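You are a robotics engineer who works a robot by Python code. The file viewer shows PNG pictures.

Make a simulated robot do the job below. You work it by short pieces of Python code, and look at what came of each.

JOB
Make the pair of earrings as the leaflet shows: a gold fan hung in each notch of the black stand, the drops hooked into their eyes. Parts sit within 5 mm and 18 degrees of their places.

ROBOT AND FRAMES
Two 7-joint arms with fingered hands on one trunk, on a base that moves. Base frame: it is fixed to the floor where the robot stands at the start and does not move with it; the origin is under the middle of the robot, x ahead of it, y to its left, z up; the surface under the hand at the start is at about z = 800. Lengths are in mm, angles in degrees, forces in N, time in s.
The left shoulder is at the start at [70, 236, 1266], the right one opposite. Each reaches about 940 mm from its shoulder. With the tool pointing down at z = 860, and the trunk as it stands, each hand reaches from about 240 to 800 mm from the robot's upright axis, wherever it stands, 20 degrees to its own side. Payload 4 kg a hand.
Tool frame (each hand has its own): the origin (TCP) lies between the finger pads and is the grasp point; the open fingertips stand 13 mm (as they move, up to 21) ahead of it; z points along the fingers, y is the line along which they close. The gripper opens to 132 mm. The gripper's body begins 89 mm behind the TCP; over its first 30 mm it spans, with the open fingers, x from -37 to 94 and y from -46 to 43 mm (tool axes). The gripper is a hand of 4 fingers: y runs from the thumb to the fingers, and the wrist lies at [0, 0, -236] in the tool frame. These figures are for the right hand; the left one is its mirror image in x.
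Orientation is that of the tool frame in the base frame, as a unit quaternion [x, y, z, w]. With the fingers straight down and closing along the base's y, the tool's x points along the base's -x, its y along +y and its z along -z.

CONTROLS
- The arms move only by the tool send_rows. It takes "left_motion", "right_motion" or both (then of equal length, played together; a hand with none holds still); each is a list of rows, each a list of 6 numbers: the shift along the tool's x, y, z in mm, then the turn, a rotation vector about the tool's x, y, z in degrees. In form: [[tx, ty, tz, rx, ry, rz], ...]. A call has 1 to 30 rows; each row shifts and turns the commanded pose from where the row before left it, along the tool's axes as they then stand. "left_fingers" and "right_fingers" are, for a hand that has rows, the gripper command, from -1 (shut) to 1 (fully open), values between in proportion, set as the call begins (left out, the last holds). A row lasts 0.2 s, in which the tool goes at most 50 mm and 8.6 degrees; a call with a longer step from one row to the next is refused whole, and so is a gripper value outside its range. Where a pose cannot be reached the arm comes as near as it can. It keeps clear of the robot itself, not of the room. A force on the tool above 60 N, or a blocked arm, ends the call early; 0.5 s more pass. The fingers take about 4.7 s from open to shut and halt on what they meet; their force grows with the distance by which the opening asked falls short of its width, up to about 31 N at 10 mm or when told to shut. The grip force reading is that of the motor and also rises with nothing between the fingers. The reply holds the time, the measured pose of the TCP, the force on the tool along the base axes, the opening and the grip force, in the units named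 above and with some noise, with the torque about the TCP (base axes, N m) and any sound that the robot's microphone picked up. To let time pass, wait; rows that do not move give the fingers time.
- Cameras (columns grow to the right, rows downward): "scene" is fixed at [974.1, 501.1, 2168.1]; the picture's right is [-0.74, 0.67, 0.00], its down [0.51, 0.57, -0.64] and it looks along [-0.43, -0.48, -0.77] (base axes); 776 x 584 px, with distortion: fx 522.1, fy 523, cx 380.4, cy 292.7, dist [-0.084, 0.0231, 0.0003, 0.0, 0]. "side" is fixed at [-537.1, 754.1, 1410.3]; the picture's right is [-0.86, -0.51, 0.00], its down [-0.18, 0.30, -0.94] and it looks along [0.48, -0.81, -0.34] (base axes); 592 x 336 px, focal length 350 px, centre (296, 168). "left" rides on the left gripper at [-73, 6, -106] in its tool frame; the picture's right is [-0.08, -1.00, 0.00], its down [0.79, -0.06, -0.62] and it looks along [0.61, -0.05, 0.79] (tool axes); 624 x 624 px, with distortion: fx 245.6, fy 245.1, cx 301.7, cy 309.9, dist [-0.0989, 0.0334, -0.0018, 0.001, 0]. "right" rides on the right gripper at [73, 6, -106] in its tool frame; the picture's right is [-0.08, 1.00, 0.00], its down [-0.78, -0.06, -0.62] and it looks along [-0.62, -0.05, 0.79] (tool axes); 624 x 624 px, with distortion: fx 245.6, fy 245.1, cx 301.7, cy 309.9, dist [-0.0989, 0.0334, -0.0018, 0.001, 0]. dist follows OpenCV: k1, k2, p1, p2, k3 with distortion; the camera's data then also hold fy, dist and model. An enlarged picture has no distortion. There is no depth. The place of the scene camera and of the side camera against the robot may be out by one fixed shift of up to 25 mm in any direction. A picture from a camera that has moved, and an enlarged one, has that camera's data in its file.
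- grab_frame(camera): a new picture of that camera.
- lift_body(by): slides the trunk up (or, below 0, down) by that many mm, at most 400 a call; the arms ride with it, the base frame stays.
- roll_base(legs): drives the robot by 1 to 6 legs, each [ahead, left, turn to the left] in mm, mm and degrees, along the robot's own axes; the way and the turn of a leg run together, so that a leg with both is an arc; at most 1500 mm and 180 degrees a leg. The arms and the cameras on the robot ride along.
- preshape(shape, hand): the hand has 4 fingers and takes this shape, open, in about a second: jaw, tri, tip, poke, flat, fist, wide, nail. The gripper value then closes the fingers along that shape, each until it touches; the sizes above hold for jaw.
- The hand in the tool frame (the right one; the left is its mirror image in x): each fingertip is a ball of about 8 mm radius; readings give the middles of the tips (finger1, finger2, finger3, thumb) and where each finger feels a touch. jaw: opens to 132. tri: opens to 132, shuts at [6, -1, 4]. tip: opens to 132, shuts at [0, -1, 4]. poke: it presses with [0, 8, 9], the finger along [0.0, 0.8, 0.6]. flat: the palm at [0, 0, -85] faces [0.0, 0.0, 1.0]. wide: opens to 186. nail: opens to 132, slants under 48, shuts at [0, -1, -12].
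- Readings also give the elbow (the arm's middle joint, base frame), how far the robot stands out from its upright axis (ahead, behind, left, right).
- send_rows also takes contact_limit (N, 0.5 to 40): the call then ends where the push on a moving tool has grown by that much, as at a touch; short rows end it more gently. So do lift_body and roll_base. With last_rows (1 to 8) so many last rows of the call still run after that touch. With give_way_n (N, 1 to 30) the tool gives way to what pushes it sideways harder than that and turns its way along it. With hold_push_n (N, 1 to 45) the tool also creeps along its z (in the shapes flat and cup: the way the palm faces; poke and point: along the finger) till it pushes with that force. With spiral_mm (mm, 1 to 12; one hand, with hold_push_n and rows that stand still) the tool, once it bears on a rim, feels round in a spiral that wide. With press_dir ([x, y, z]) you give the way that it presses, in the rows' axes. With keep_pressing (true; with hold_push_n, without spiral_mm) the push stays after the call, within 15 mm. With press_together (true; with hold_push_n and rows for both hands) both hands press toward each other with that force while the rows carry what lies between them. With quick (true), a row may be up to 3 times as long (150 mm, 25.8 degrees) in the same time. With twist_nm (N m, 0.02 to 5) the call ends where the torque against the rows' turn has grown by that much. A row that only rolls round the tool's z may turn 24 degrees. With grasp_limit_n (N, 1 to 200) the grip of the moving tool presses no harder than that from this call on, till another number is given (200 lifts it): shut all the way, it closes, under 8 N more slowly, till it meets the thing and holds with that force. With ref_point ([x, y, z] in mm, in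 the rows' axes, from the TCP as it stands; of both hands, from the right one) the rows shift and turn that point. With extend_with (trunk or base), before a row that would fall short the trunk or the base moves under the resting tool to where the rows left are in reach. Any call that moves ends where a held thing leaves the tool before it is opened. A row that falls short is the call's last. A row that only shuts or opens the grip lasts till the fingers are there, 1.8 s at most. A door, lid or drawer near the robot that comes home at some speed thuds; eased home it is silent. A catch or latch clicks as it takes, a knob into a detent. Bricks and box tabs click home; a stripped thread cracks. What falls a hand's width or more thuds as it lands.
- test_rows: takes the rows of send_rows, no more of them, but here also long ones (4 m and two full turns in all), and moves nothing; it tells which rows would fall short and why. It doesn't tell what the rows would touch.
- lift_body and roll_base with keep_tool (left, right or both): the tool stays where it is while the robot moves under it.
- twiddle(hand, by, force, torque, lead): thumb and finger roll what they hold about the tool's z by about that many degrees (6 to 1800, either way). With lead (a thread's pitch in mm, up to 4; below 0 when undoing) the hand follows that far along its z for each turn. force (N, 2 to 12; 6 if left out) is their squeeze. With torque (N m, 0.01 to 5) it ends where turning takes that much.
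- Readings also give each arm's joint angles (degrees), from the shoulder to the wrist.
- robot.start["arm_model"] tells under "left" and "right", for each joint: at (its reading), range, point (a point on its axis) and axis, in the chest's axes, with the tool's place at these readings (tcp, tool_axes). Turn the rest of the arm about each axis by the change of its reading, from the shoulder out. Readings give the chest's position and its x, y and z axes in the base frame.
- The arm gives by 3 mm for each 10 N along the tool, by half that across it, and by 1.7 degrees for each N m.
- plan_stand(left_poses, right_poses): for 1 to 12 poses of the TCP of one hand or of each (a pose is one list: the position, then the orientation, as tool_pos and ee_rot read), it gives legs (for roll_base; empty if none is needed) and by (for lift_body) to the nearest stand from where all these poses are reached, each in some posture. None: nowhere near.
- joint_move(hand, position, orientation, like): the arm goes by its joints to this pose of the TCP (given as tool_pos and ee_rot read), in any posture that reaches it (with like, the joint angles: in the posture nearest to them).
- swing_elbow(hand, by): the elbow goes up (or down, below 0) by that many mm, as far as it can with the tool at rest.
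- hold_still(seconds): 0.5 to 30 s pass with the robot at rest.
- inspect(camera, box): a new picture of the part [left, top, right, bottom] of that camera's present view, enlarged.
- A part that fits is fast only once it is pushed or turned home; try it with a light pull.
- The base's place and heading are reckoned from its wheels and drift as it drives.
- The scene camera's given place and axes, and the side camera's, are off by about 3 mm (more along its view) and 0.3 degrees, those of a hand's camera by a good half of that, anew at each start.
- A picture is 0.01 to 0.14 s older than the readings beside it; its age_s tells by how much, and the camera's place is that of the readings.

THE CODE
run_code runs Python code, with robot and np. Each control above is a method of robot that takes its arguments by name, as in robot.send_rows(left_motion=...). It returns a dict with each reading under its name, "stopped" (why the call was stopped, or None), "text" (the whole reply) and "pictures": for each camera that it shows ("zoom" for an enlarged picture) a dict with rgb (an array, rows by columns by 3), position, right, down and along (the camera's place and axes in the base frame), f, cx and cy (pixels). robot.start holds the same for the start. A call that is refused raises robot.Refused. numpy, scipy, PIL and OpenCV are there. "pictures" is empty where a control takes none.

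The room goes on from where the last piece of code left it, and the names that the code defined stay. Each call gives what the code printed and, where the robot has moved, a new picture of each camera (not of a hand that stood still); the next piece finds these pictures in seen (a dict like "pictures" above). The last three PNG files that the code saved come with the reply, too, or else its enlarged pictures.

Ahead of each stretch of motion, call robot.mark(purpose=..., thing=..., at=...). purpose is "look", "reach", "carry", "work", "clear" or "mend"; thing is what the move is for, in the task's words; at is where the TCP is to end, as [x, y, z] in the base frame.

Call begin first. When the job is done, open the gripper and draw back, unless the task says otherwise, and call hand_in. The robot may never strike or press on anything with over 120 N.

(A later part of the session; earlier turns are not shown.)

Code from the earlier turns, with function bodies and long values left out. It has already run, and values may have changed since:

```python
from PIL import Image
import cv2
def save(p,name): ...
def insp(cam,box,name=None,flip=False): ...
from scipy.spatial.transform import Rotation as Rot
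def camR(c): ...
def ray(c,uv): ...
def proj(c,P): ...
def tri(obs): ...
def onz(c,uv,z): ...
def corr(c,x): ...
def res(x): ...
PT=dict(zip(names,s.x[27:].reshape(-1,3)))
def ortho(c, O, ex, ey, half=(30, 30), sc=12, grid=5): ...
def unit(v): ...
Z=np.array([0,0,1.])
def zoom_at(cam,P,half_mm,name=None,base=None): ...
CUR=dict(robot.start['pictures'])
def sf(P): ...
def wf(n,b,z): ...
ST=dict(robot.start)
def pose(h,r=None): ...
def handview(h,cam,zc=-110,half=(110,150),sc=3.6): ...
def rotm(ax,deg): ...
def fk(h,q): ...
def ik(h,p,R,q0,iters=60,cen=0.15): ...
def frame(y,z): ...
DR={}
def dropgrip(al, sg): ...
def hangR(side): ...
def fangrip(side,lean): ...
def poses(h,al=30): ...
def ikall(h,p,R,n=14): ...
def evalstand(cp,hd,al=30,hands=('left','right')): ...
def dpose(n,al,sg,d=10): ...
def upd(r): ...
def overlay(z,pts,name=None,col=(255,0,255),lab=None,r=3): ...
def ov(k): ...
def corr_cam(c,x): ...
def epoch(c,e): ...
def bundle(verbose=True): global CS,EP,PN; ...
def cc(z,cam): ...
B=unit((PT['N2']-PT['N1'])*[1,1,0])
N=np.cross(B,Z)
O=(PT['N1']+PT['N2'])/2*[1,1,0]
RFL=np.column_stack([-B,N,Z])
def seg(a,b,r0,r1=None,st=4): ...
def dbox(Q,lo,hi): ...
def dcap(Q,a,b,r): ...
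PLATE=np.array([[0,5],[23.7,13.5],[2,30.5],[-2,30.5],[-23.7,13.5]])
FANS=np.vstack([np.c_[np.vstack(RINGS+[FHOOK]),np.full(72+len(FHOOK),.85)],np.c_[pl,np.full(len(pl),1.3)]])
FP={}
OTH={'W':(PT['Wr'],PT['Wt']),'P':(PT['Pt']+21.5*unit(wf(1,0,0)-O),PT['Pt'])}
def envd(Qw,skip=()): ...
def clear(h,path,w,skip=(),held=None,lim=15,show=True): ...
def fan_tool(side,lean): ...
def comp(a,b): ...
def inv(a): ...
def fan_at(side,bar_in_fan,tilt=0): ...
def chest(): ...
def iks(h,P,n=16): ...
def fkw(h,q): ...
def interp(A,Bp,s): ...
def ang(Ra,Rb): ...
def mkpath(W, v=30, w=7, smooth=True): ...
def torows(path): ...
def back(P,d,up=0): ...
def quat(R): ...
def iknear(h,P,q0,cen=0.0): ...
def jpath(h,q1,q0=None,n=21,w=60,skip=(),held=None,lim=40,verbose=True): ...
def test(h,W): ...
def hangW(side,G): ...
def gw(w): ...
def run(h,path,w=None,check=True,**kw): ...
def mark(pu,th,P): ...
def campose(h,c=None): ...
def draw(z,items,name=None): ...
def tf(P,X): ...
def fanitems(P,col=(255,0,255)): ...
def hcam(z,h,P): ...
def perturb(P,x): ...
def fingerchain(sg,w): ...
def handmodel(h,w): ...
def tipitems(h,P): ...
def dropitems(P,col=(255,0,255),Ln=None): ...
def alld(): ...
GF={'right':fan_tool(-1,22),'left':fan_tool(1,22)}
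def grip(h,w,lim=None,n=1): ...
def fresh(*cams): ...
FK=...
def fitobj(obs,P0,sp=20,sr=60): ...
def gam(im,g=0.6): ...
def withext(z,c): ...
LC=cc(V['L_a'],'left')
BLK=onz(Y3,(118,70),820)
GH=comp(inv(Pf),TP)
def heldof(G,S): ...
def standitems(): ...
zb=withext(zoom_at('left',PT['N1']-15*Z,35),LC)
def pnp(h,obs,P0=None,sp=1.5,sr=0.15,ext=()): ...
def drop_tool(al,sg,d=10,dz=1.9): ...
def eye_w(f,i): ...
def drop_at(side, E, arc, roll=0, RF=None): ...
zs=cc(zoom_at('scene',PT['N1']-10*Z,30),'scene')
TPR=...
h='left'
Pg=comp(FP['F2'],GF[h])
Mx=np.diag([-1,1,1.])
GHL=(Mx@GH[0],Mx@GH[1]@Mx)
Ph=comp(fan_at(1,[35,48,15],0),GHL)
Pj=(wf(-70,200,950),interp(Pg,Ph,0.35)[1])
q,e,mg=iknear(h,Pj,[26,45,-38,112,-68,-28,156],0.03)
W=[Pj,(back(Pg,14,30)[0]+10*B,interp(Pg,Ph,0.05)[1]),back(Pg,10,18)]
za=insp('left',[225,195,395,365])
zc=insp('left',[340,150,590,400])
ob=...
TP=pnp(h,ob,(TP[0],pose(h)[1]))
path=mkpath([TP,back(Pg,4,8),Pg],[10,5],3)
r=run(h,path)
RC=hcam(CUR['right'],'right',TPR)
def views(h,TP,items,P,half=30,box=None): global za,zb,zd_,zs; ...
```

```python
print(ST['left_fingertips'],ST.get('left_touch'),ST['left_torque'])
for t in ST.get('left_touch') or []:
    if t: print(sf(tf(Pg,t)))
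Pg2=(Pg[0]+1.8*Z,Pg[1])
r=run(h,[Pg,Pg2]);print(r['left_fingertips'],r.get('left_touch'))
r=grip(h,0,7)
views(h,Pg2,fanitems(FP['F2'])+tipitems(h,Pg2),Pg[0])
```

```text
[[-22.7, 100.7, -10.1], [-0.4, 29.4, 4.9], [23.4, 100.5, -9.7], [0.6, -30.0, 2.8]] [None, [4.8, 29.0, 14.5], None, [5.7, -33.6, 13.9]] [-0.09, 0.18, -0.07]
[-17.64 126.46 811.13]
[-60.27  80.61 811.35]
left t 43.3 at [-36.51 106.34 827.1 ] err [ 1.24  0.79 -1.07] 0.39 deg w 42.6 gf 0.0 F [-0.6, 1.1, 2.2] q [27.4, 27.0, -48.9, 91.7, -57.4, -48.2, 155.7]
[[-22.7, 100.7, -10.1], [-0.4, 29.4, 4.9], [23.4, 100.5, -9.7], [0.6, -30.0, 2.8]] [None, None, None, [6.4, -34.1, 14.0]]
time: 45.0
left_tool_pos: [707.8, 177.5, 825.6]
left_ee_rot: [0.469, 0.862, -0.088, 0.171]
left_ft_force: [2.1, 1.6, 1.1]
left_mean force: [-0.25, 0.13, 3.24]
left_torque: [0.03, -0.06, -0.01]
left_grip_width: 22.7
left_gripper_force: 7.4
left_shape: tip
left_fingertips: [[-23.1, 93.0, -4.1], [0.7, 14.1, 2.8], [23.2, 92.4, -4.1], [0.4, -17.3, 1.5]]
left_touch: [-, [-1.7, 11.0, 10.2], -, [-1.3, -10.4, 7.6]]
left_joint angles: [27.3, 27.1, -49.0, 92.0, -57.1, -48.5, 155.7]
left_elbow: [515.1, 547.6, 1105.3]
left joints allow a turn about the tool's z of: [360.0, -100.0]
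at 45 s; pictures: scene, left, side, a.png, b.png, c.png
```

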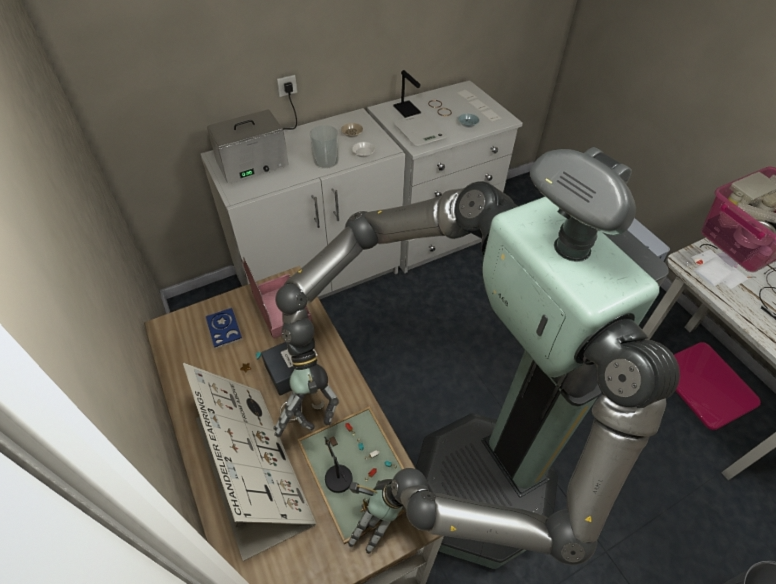

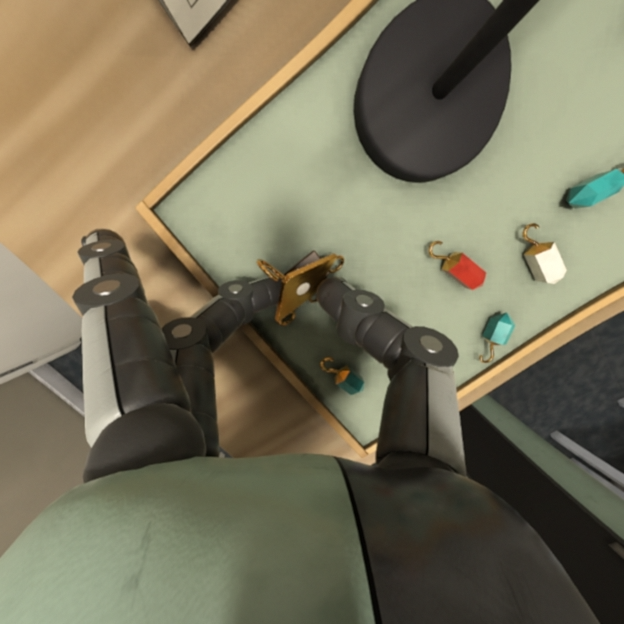

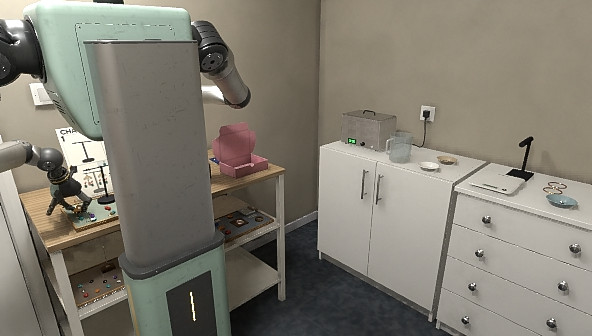

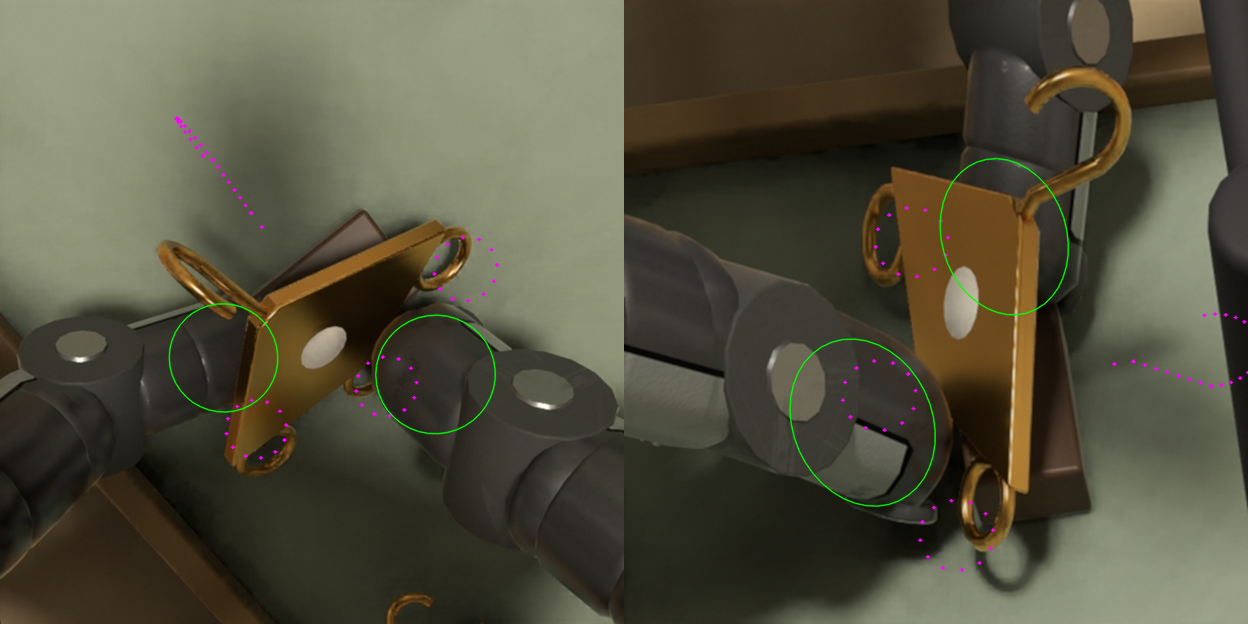

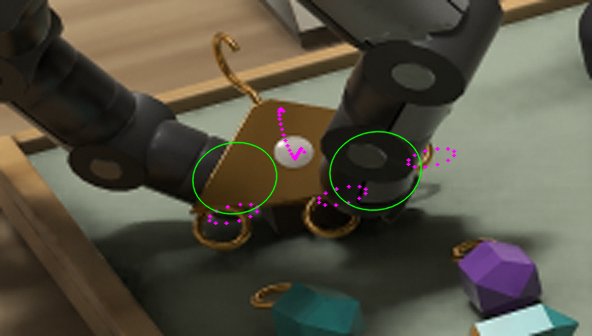

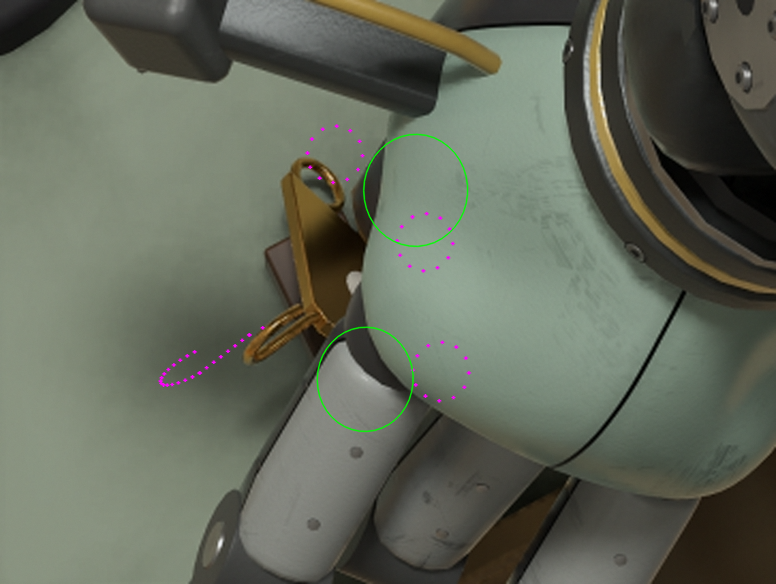

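```python
BLK2=wf(-23.6,89.0,820)
TP=(Pg[0]+0.8*Z,pose(h)[1])
ca=hcam(za,h,TP)
Pf=fitobj([(zb,FK['e0'],(362,503)),(zb,FK['e2'],(261,235)),(zb,FK['p'],(337,303)),(zb,FK['root'],(404,212)),(zb,FK['m0'],(396,490)),(zd_,FK['e2'],(221,228)),(zd_,FK['e1'],(331,217)),(zd_,FK['p'],(294,152)),(zd_,FK['root'],(260,102)),(zs,FK['e0'],(318,182)),(zs,FK['root'],(315,316))],(FP['F2'][0]-5*Z,rotm(B,-60)@FP['F2'][1]))
TP=pnp(h,[(za,tf(Pf,FK[k]),uv) for k,uv in {'e0':(442,258),'e2':(268,449),'p':(324,346),'root':(262,310)}.items()],TP)
print(sf(Pf[0]),np.degrees(Rot.from_matrix(RFL.T@Pf[1]).as_rotvec()))
for k in ('e0','e1','e2','p','root'): print(k,sf(tf(Pf,FK[k])))
for t in (ST['left_fingertips'][1],ST['left_fingertips'][3],ST['left_touch'][1],ST['left_touch'][3]): print(sf(tf(TP,t)),'in fan',tf(comp(inv(Pf),TP),t))
```

```text
fit [ 3.4   1.18 -0.55 -0.35 14.15 10.72] res [ 0.1 -1.1  0.8 -1.   0.8 -0.5 -0.4  0.7  0.3 -0.8  2.  -0.3  1.5 -0.7  0.9  0.7  1.2  2.4  1.2  1.5  0.5 -0.4] sd [0.25 0.24 0.24 0.59 0.82 0.48]
pnp left dNBZ [0.95 1.7  0.87] [ 0.02  0.01 -0.01] res [ 0.   0.2 -0.2  0.9 -0.1 -0.2  0.2 -0.7] sd [0.19 0.19 1.07]
[-44.34 101.63 816.65] [46.23  1.95 11.54]
e0 [-35.72  83.2  822.69]
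e1 [-44.34 101.63 816.65]
e2 [-43.4  122.41 820.84]
p [-34.09 104.25 829.65]
root [-23.72 106.71 838.69]
[-27.06 117.48 825.3 ] in fan [-11.82  20.51  -8.04]
[-48.21  94.26 826.35] in fan [ 6.93  3.15 10.26]
[-25.37 111.86 819.33] in fan [ -6.26  16.41 -12.78]
[-40.69  96.83 821.4 ] in fan [5.62 5.08 1.19]
at 45 s; pictures: none, as the robot has not moved
```

```python
P2=(TP[0]+11*Z-1*N,TP[1])
mark('carry','left gold fan',P2)
r=run(h,mkpath([TP,P2],2.5)+[P2]*2);print(r['left_fingertips'],r.get('left_touch'))
views(h,P2,fanitems(Pf)+tipitems(h,P2),P2[0])
```

```text
STOPPED stopped in row 7 (left hand): the held thing left the tool; the commanded pose is now the measured one
time: 46.7
left_tool_pos: [705.5, 176.1, 836.5]
left_ee_rot: [0.47, 0.862, -0.089, 0.171]
left_ft_force: [0.1, 0.1, 0.4]
left_torque: [-0.01, -0.02, 0.03]
left_grip_width: 9.4
left_gripper_force: 0.0
left_shape: tip
left_fingertips: [[-23.0, 97.9, -8.1], [-0.3, 9.5, 4.5], [23.2, 97.3, -8.0], [0.1, -14.3, 2.6]]
left_joint angles: [27.5, 26.9, -48.1, 93.3, -59.9, -49.3, 157.9]
left_elbow: [514.3, 545.5, 1106.1]
right_tool_pos: [688.6, -31.7, 961.4]
right_ee_rot: [0.762, 0.54, 0.312, -0.174]
right_ft_force: [-0.2, -0.9, -0.1]
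right_torque: [0.0, 0.01, 0.02]
right_grip_width: 22.5
right_gripper_force: 0.0
right_shape: tip
right_fingertips: [[23.4, 101.9, -11.7], [0.4, 20.8, 6.1], [-22.8, 98.9, -9.6], [-0.4, -22.4, 4.3]]
right_joint angles: [42.7, 46.3, -49.8, 90.4, -64.7, 1.9, 120.4]
right_elbow: [317.7, -275.6, 1201.5]
left joints allow a turn about the tool's z of: [360.0, -90.0]
trunk travel left (down, up): [-859.0, 81.0]
robot x, y, heading: [190.1, 249.9, -15.1]
stands out: [667.0, 288.0, 454.0, 555.0]
chest position: [191.4, 245.7, 1379.4]
chest axes: [[0.9657, -0.2597, -0.0033], [0.2597, 0.9657, 0.0006], [0.003, -0.0014, 1.0]]
stopped in row 7 (left hand): the held thing left the tool; the commanded pose is now the measured one
[[-23.0, 97.9, -8.1], [-0.3, 9.5, 4.5], [23.2, 97.3, -8.0], [0.1, -14.3, 2.6]] None
at 47 s; pictures: scene, left, side, a.png, b.png, c.png
```

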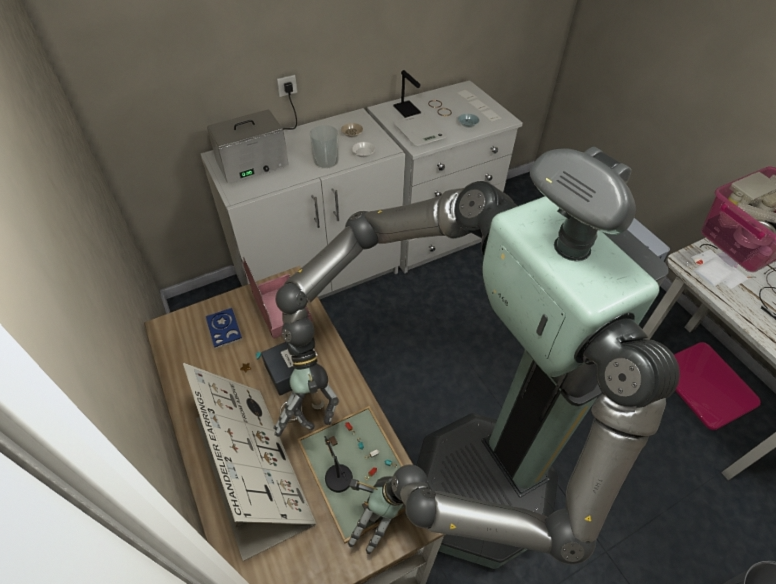

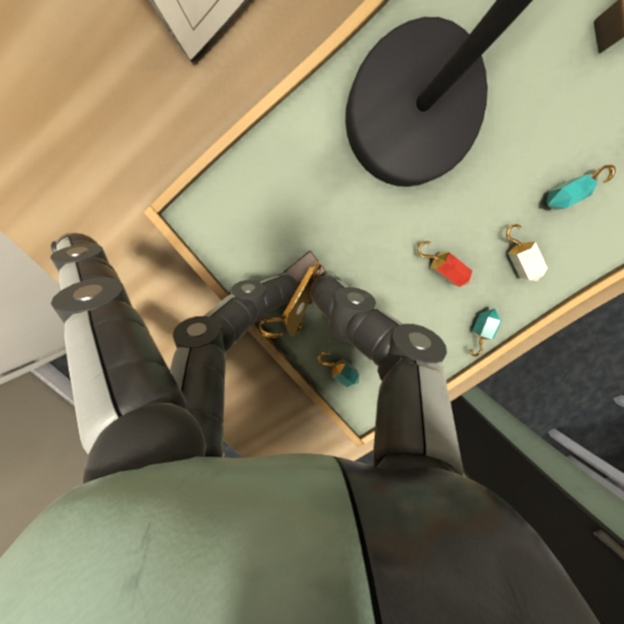

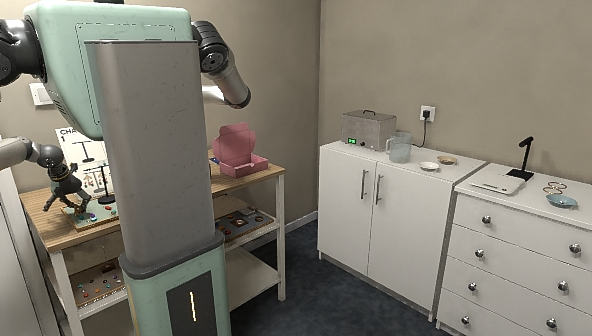

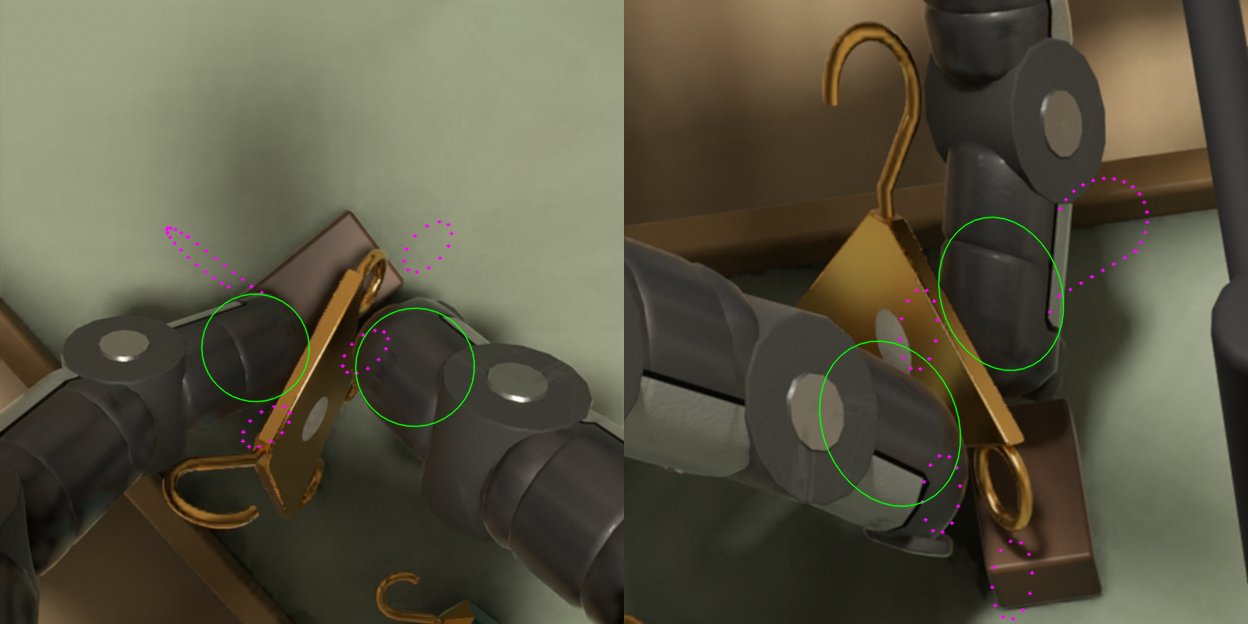

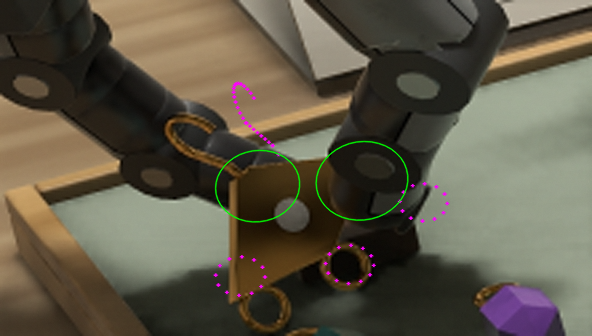

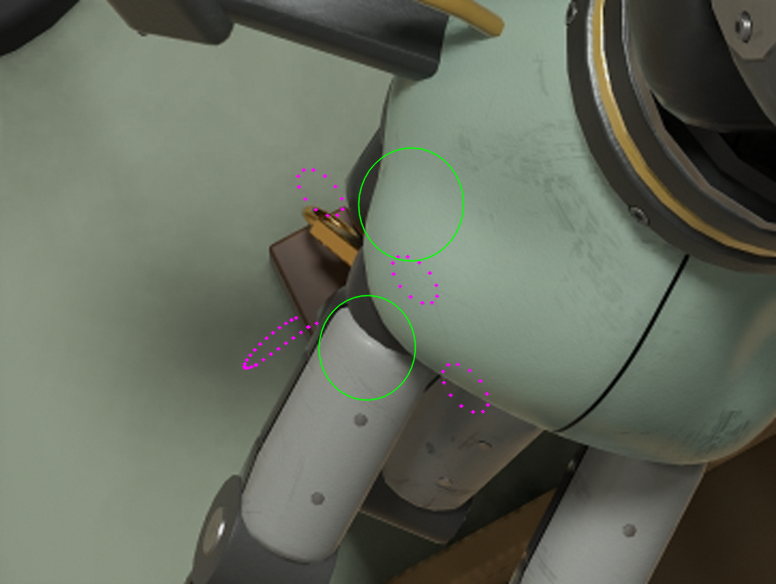

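```python
r=upd(robot.hold_still(seconds=1.0));print(r['time'],r['left_grip_width'],r['left_gripper_force'],r['left_fingertips'],r.get('left_touch'),sf(pose(h)[0]),r.get('left_mean force'))
views(h,P2,tipitems(h,P2),P2[0],box=[245,235,365,355])
```

```text
47.8 0.0 7.2 [[-22.5, 90.5, -3.0], [0.0, 6.3, 5.5], [23.3, 91.5, -4.5], [-0.9, -10.2, 3.8]] [None, [-0.5, 0.3, 4.2], None, [0.5, -2.4, 5.1]] [-37.98 105.63 836.3 ] [-0.23, -0.18, 0.07]
at 48 s; pictures: scene, left, side, a.png, b.png, c.png
```

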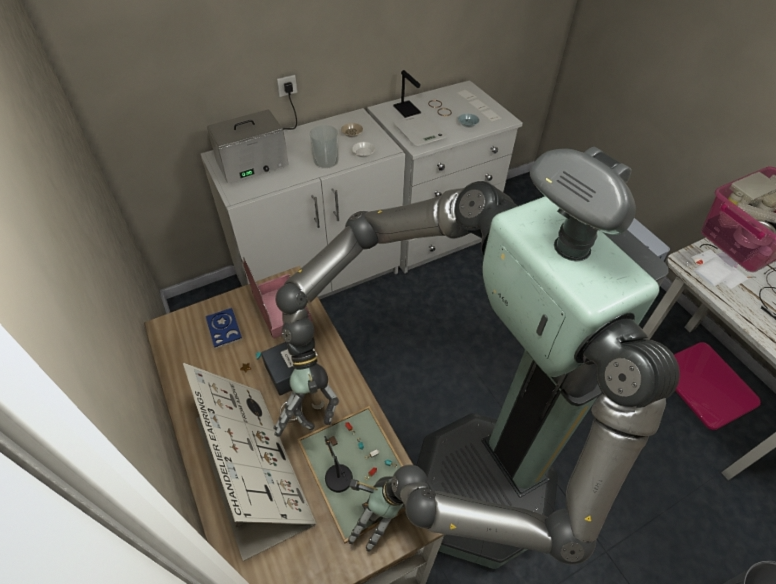

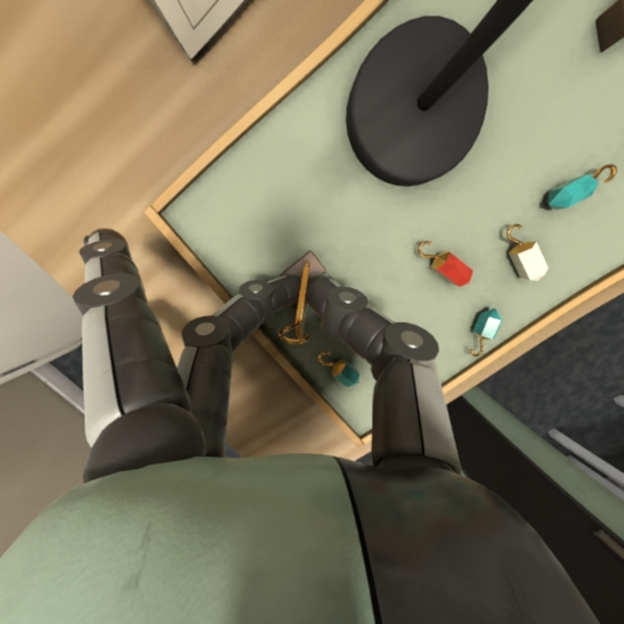

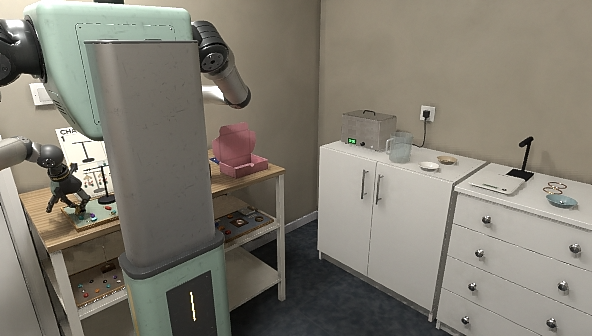

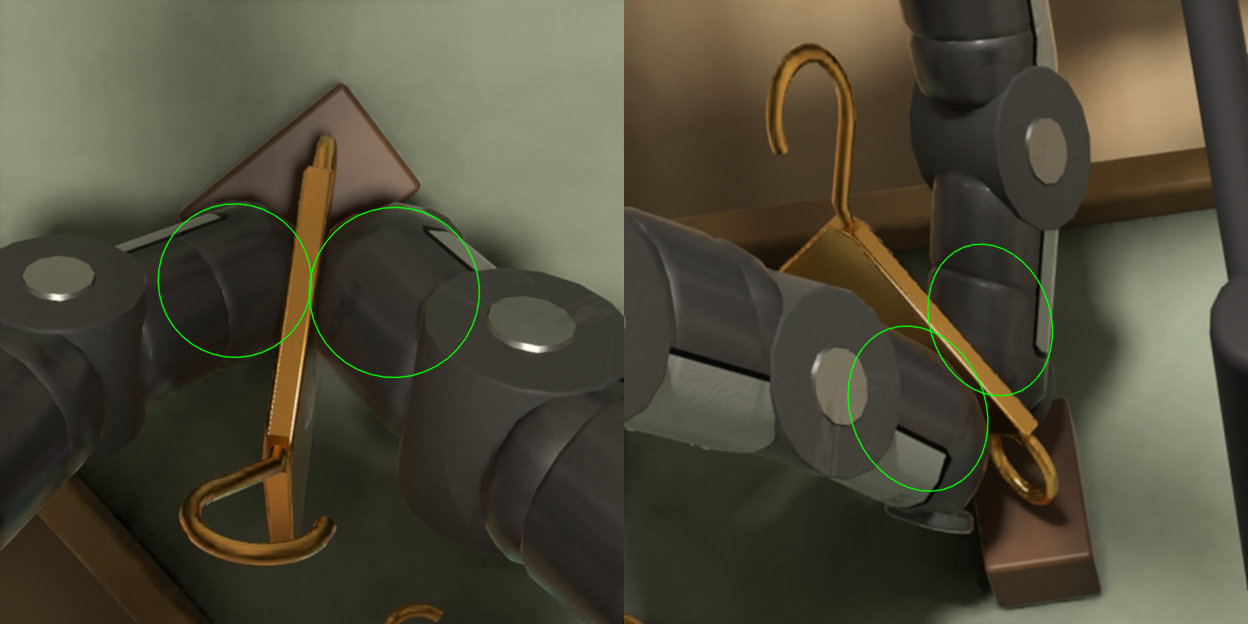

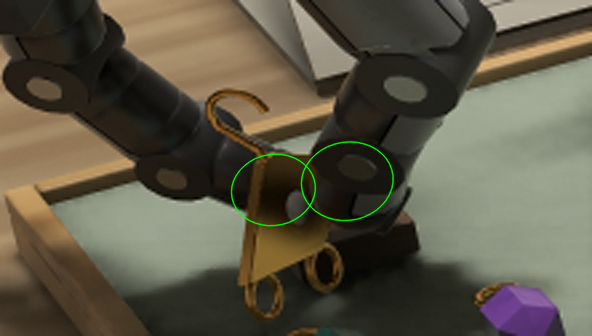

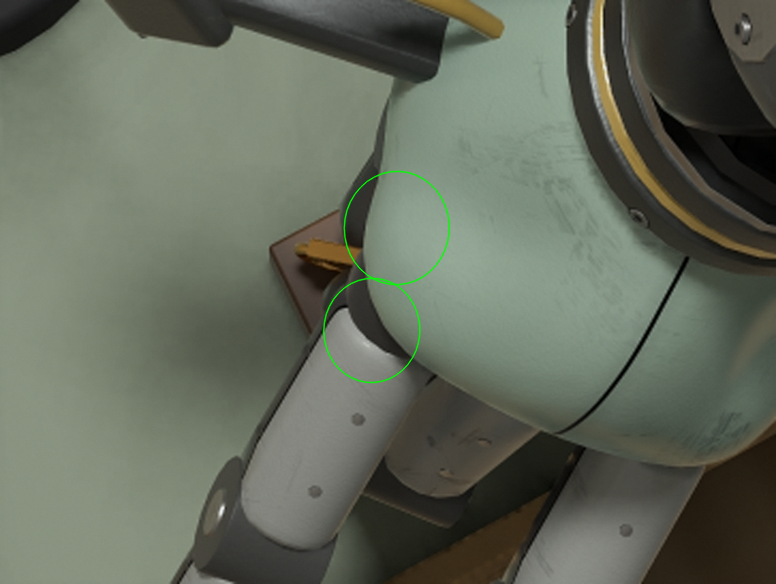

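```python
ey=unit([0,0,-1]);R0=P2[1]@np.column_stack([np.cross(ey,[0,-1,0]),ey,[0,-1,0]])
Pf=fitobj([(zb,FK['e0'],(400,467)),(zb,FK['root'],(222,222)),(zb,FK['m0'],(407,428)),(zb,FK['tip'],(155,152)),(zd_,FK['e2'],(264,297)),(zd_,FK['e1'],(323,267)),(zd_,FK['root'],(261,156)),(zd_,FK['tip'],(267,111)),(zd_,FK['m2'],(244,285)),(zs,FK['m0'],(310,249))],(P2[0]-R0@[10,16,0],R0))
TP=pnp(h,[(za,tf(Pf,FK[k]),uv) for k,uv in {'m0':(318,168),'root':(278,462),'tip':(325,522)}.items()],(P2[0]-2*Z,pose(h)[1]))
GH=comp(inv(Pf),TP);print('tool in fan',GH[0],GH[1]);pc=tf(GH,[0,-1,4.6]);print('pinch in fan',pc,cv2.pointPolygonTest(PLATE.astype(np.float32),(float(pc[0]),float(pc[1])),True))
Image.fromarray(np.hstack([draw(hcam(za,h,TP),fanitems(Pf)),draw(zb,fanitems(Pf)+tipitems(h,TP))])).save('a.png')
side=1;held=heldof(GH,FANS[::2])
HW=[comp(fan_at(side,b,0),GH) for b in([55,60,15],[35,43,15],[0,42,15],[0,39.3,10],[0,39.3,3],[0,42,0.3],[0,46,0])]
W=[TP,(TP[0]+[0,0,14]+3*B,TP[1]),(TP[0]+[0,0,45]+12*B,interp(TP,HW[0],0.2)[1])]+HW
print(test(h,W))
for i in range(len(W)-1): clear(h,mkpath(W[i:i+2],5,3),0,skip=('F2',),held=held,lim=20)
def handhand(Pl,Pr,wl=12,wr=22):
    A=np.vstack(list(handmodel('left',wl).values()));C=np.vstack(list(handmodel('right',wr).values()))
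    return (np.linalg.norm(tf(Pl,A[:,:3])[:,None]-tf(Pr,C[:,:3])[None],axis=2)-A[:,3:]-C[:,3]).min()
print([round(handhand(P,TPR)) for P in W])
```

```text
fit [-5.97 -0.95 -2.62  6.49 13.53 -1.79] res [-0.3 -2.5  0.1  1.6  0.9  0.3 -0.4 -1.1  0.2  0.2 -0.2  1.2  2.   1.7 -0.4 -0.9 -0.4 -0.5 -0.3 -0.5] sd [0.29 0.23 0.17 0.44 0.6  0.49]
pnp left dNBZ [-0.82 -2.44  0.53] [ 0.01 -0.04  0.03] res [-1.1 -0.   0.1 -3.1  1.2  2.5] sd [0.24 0.24 1.43]
tool in fan [ 9.82 18.62 -0.53] [[-0.97  0.01  0.22]
 [-0.22  0.14 -0.97]
 [-0.04 -0.99 -0.13]]
pinch in fan [10.84 14.04 -0.15] 4.84902918370618
every row is in reach
  clear: held-floor 1.1@0, held-blocks 1.6@0, finger-blocks 4.0@0, thumb-blocks 5.9@0, held-table 11.4@0, held-T4 13.6@0, finger-floor 13.7@0, thumb-floor 13.8@0, cam-bar 17.7@0, held-rim 18.5@0
  clear: held-blocks 9.0@0, held-floor 15.1@0, finger-blocks 18.0@0, held-T4 18.9@0, thumb-blocks 19.0@0
  clear: 
  clear: thumb-bar 9.9@7, held-bar 18.3@7
  clear: thumb-bar 2.2@8, held-bar 3.9@8
  clear: held-bar 0.9@2, thumb-bar 2.3@0, finger-bar 17.8@2, held-post 17.8@2
  clear: held-bar -0.6@1, thumb-bar 4.1@0, finger-bar 12.3@2, held-post 15.7@2
  clear: held-bar -0.8@1, thumb-bar 9.0@0, finger-bar 11.7@1, held-post 15.5@1
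  clear: held-bar -2.5@1, finger-bar 11.7@0, thumb-bar 12.8@0, held-post 15.5@1
[160, 165, 171, 129, 106, 72, 71, 70, 71, 73]
at 48 s; pictures: scene, side, a.png
```

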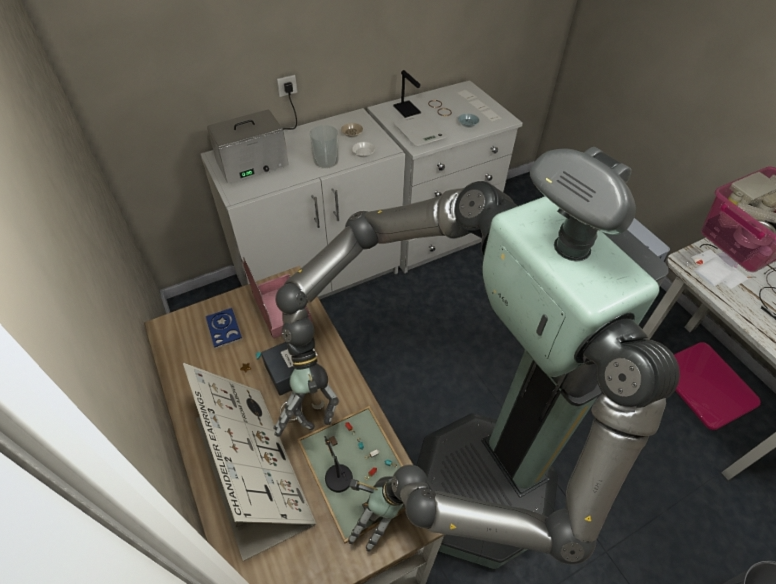

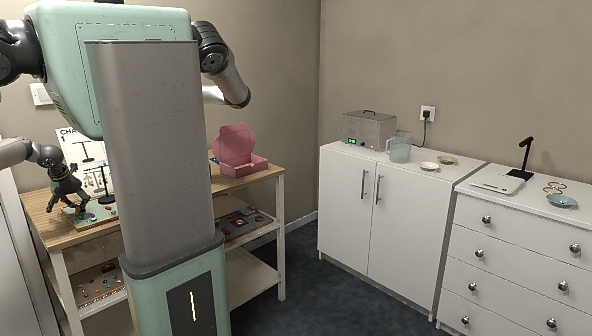

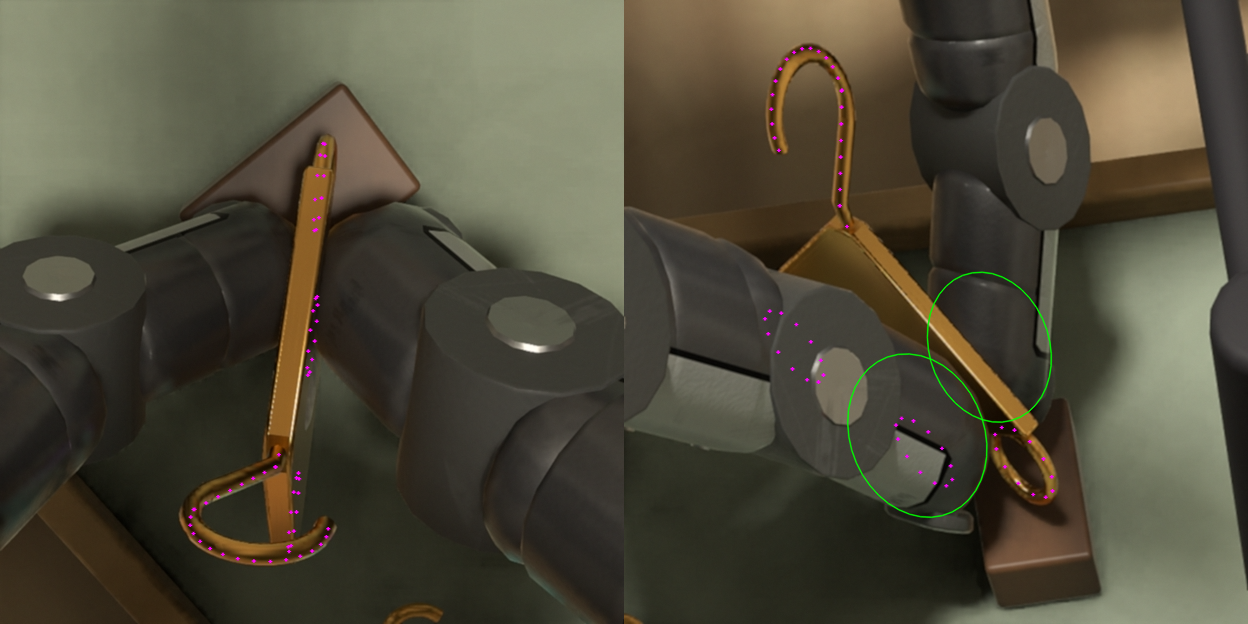

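```python
HW=[comp(fan_at(side,b,0),GH) for b in([55,64,15],[35,50,15],[0,49,15])]
W=[TP,(TP[0]+[0,0,14]+3*B,TP[1]),(TP[0]+[0,0,45]+12*B,interp(TP,HW[0],0.2)[1])]+HW
path=mkpath(W,[7,15,20,15,9],7);clear(h,path[2:],0,skip=('F2',),held=held,lim=20)
mark('carry','left gold fan',comp(fan_at(side,[0,46,0],0),GH))
r=run(h,path);print(r['left_fingertips'],r.get('left_touch'))
TP=HW[-1];Pf=comp(TP,inv(GH))
views(h,TP,fanitems(Pf)+standitems(),PT['N2']-18*Z+8*N,35,box=[250,235,390,375])
```

```text
clear: held-bar 4.7@15, held-blocks 6.6@0, thumb-bar 7.0@15, held-floor 10.9@0, finger-blocks 13.8@0, thumb-blocks 15.0@0, held-T4 16.6@0
left t 51.7 at [ 14.47  36.17 921.9 ] err [-1.06  0.93 -0.29] 0.35 deg w 0.0 gf 6.6 F [0.1, -1.1, 0.0] q [61.7, 16.6, -72.9, 77.4, -74.7, -26.4, 138.0]
[[-22.7, 81.1, 2.9], [0.0, 6.3, 5.5], [23.2, 77.0, 3.7], [-0.9, -10.2, 3.8]] [None, [-0.4, 0.1, 5.1], None, [0.5, -3.5, 4.5]]
at 52 s; pictures: scene, left, side, a.png, b.png, c.png
```

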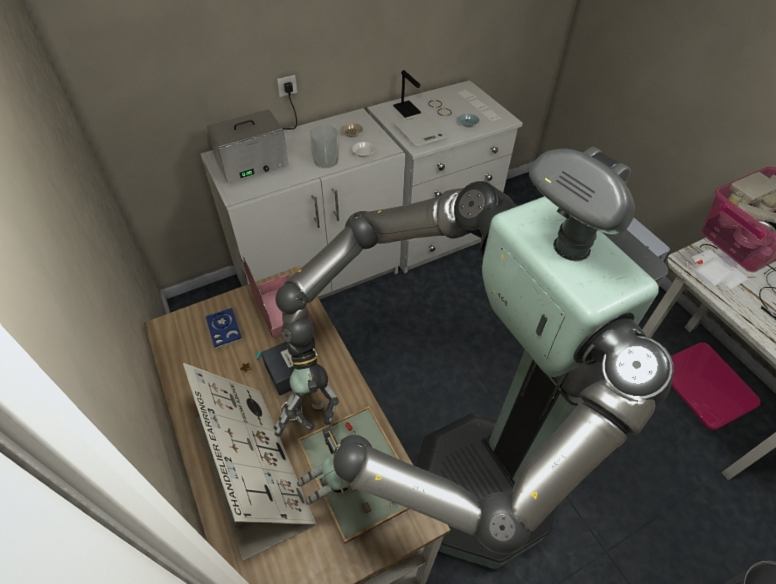

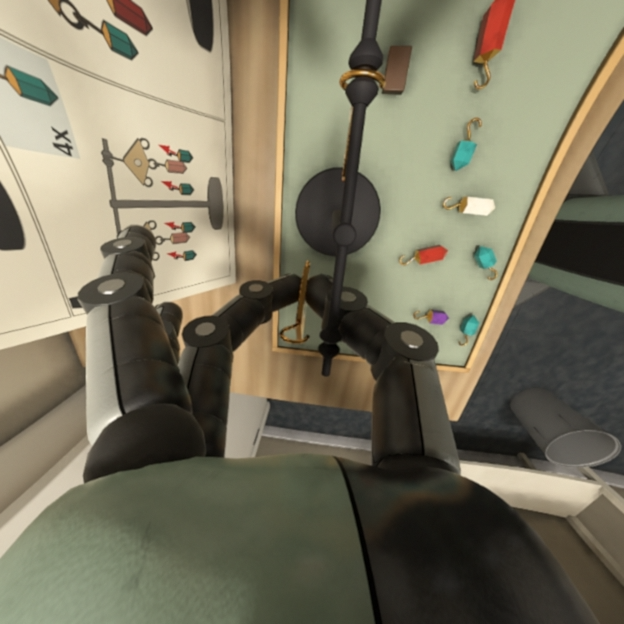

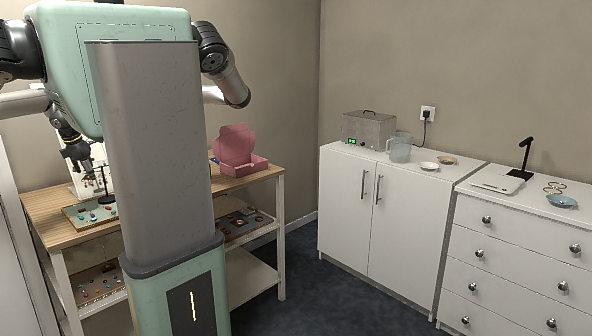

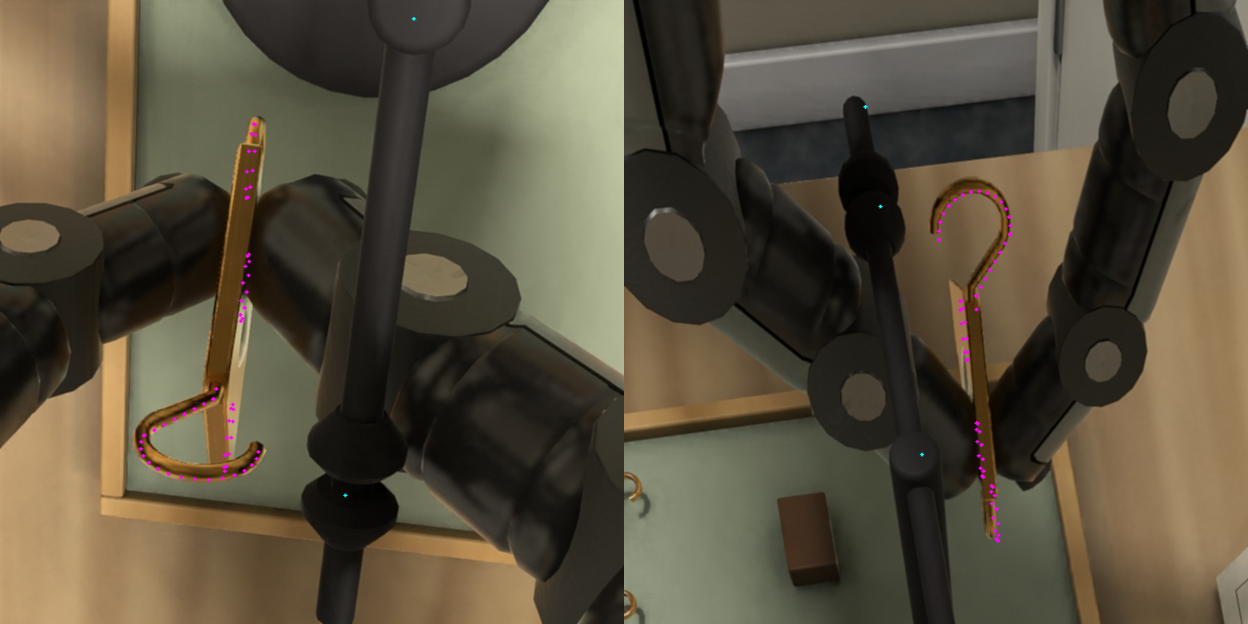

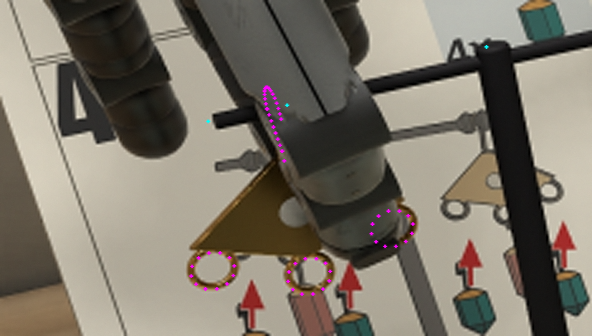

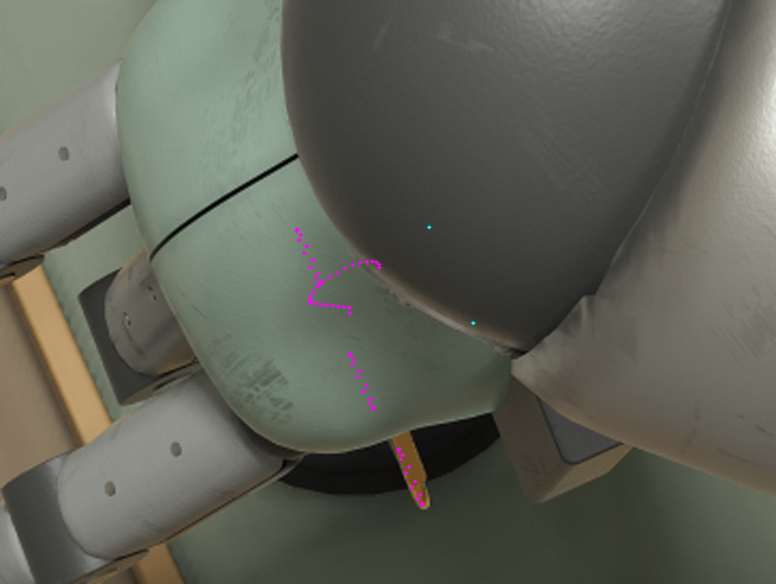

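```python
y1=cc(zoom_at('side',wf(0,30,952),25),'side');y2=cc(zoom_at('side',wf(-110,90,818),25),'side')
Image.fromarray(np.vstack([draw(y1,standitems()),draw(y2,alld())])).save('a.png')
y3=cc(zoom_at('scene',PT['N1']-10*Z,30),'scene');draw(y3,fanitems(FP['F1'])+standitems()+alld(),'b.png')
y4=insp('left',[300,30,530,260]);y5=insp('left',[370,220,520,370])
Image.fromarray(np.hstack([draw(hcam(y4,h,TP),standitems()+alld()+fanitems(FP['F1'])),draw(hcam(y5,h,TP),alld())])).save('c.png')
```

```text
at 52 s; pictures: a.png, b.png, c.png
```

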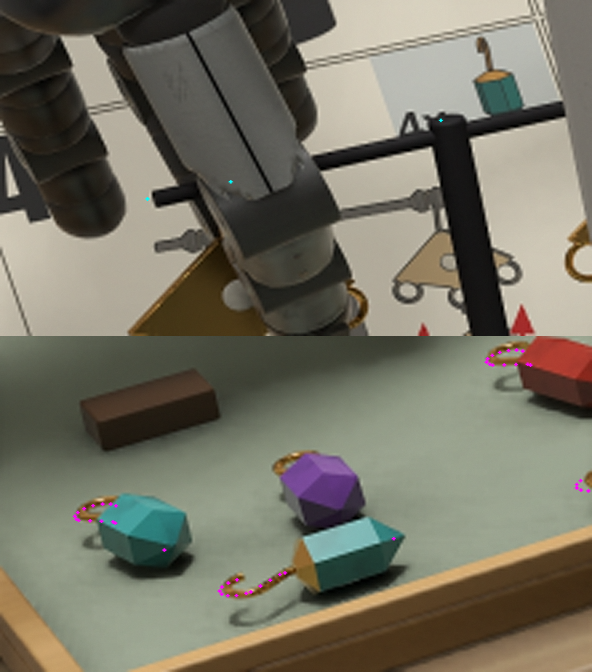

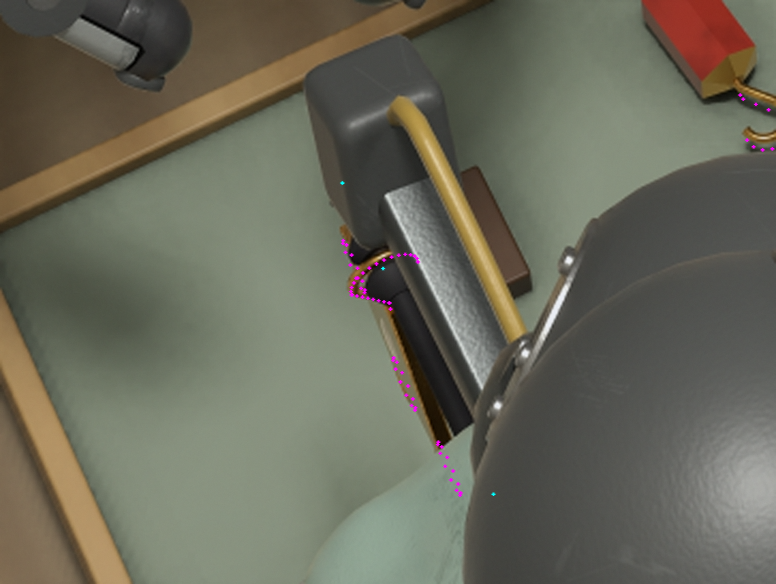

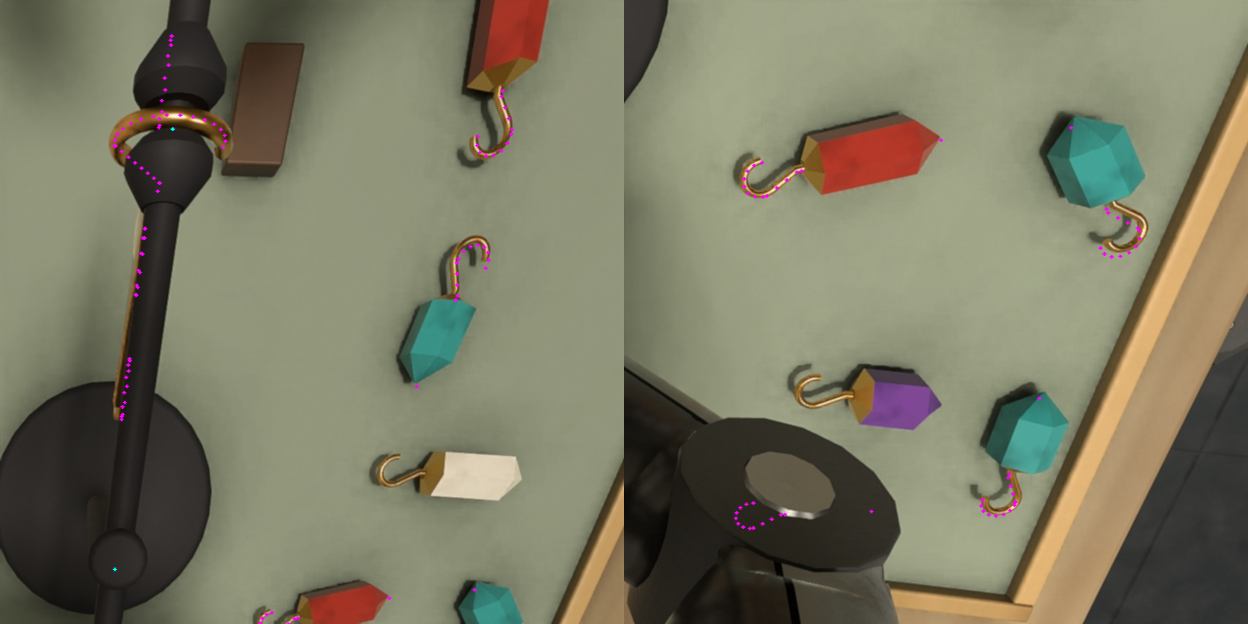

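```python
def shift_tray(d):
    global O,BLK,BLK2
    O=O+d;BLK=BLK+d;BLK2=BLK2+d
    for k in PT: PT[k]=PT[k]+d
    for D_ in(DR,FP):
        for k in D_: D_[k]=(D_[k][0]+d,D_[k][1])
    for k in OTH: OTH[k]=(OTH[k][0]+d,OTH[k][1]+d)
shift_tray(-1.5*B-0.5*N)
TP=pnp(h,[(za,PT['N2'],(353,483)),(za,PT['Top'],(419,5)),(y4,PT['Top'],(118,557)),(y4,PT['R1r'],(500,87)),(y4,PT['T1t'],(414,382)),(y5,PT['R2t'],(315,138)),(y5,PT['R2r'],(180,166)),(y5,PT['Pt'],(317,405))],(TP[0],pose(h)[1]))
W=[TP]+[comp(fan_at(side,b,0),GH) for b in([0,43.5,13.3],[0,39.3,8.5],[0,39.3,3],[0,42,0.3],[0,46.6,0])]
r=run(h,mkpath(W,3.5,3));print(r['left_fingertips'],r.get('left_touch'))
TP=W[-1];Pf=comp(TP,inv(GH))
views(h,TP,fanitems(Pf)+standitems(),PT['N2']-18*Z,35,box=[250,235,390,375])
```

```text
pnp left dNBZ [-0.14 -0.45  0.1 ] [-0.07 -0.07 -0.17] res [-0.7  0.4  0.5 -1.4  0.2  1.   0.1  0.6  2.1 -0.4  0.6 -1.5 -1.6  0.6 -0.8 -0.3] sd [0.14 0.25 0.49]
left t 54.1 at [  0.8  38.  923.4] err [ 0.27  2.76 -1.19] 0.33 deg w 0.0 gf 6.6 F [0.6, 0.6, 1.4] q [63.6, 17.9, -77.1, 81.8, -73.9, -25.2, 142.7]
[[-22.7, 81.1, 2.9], [0.0, 6.3, 5.5], [23.2, 77.0, 3.7], [-0.9, -10.2, 3.8]] [None, [0.1, -0.2, 5.1], None, [0.5, -3.3, 4.7]]
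at 54 s; pictures: scene, left, side, a.png, b.png, c.png
```

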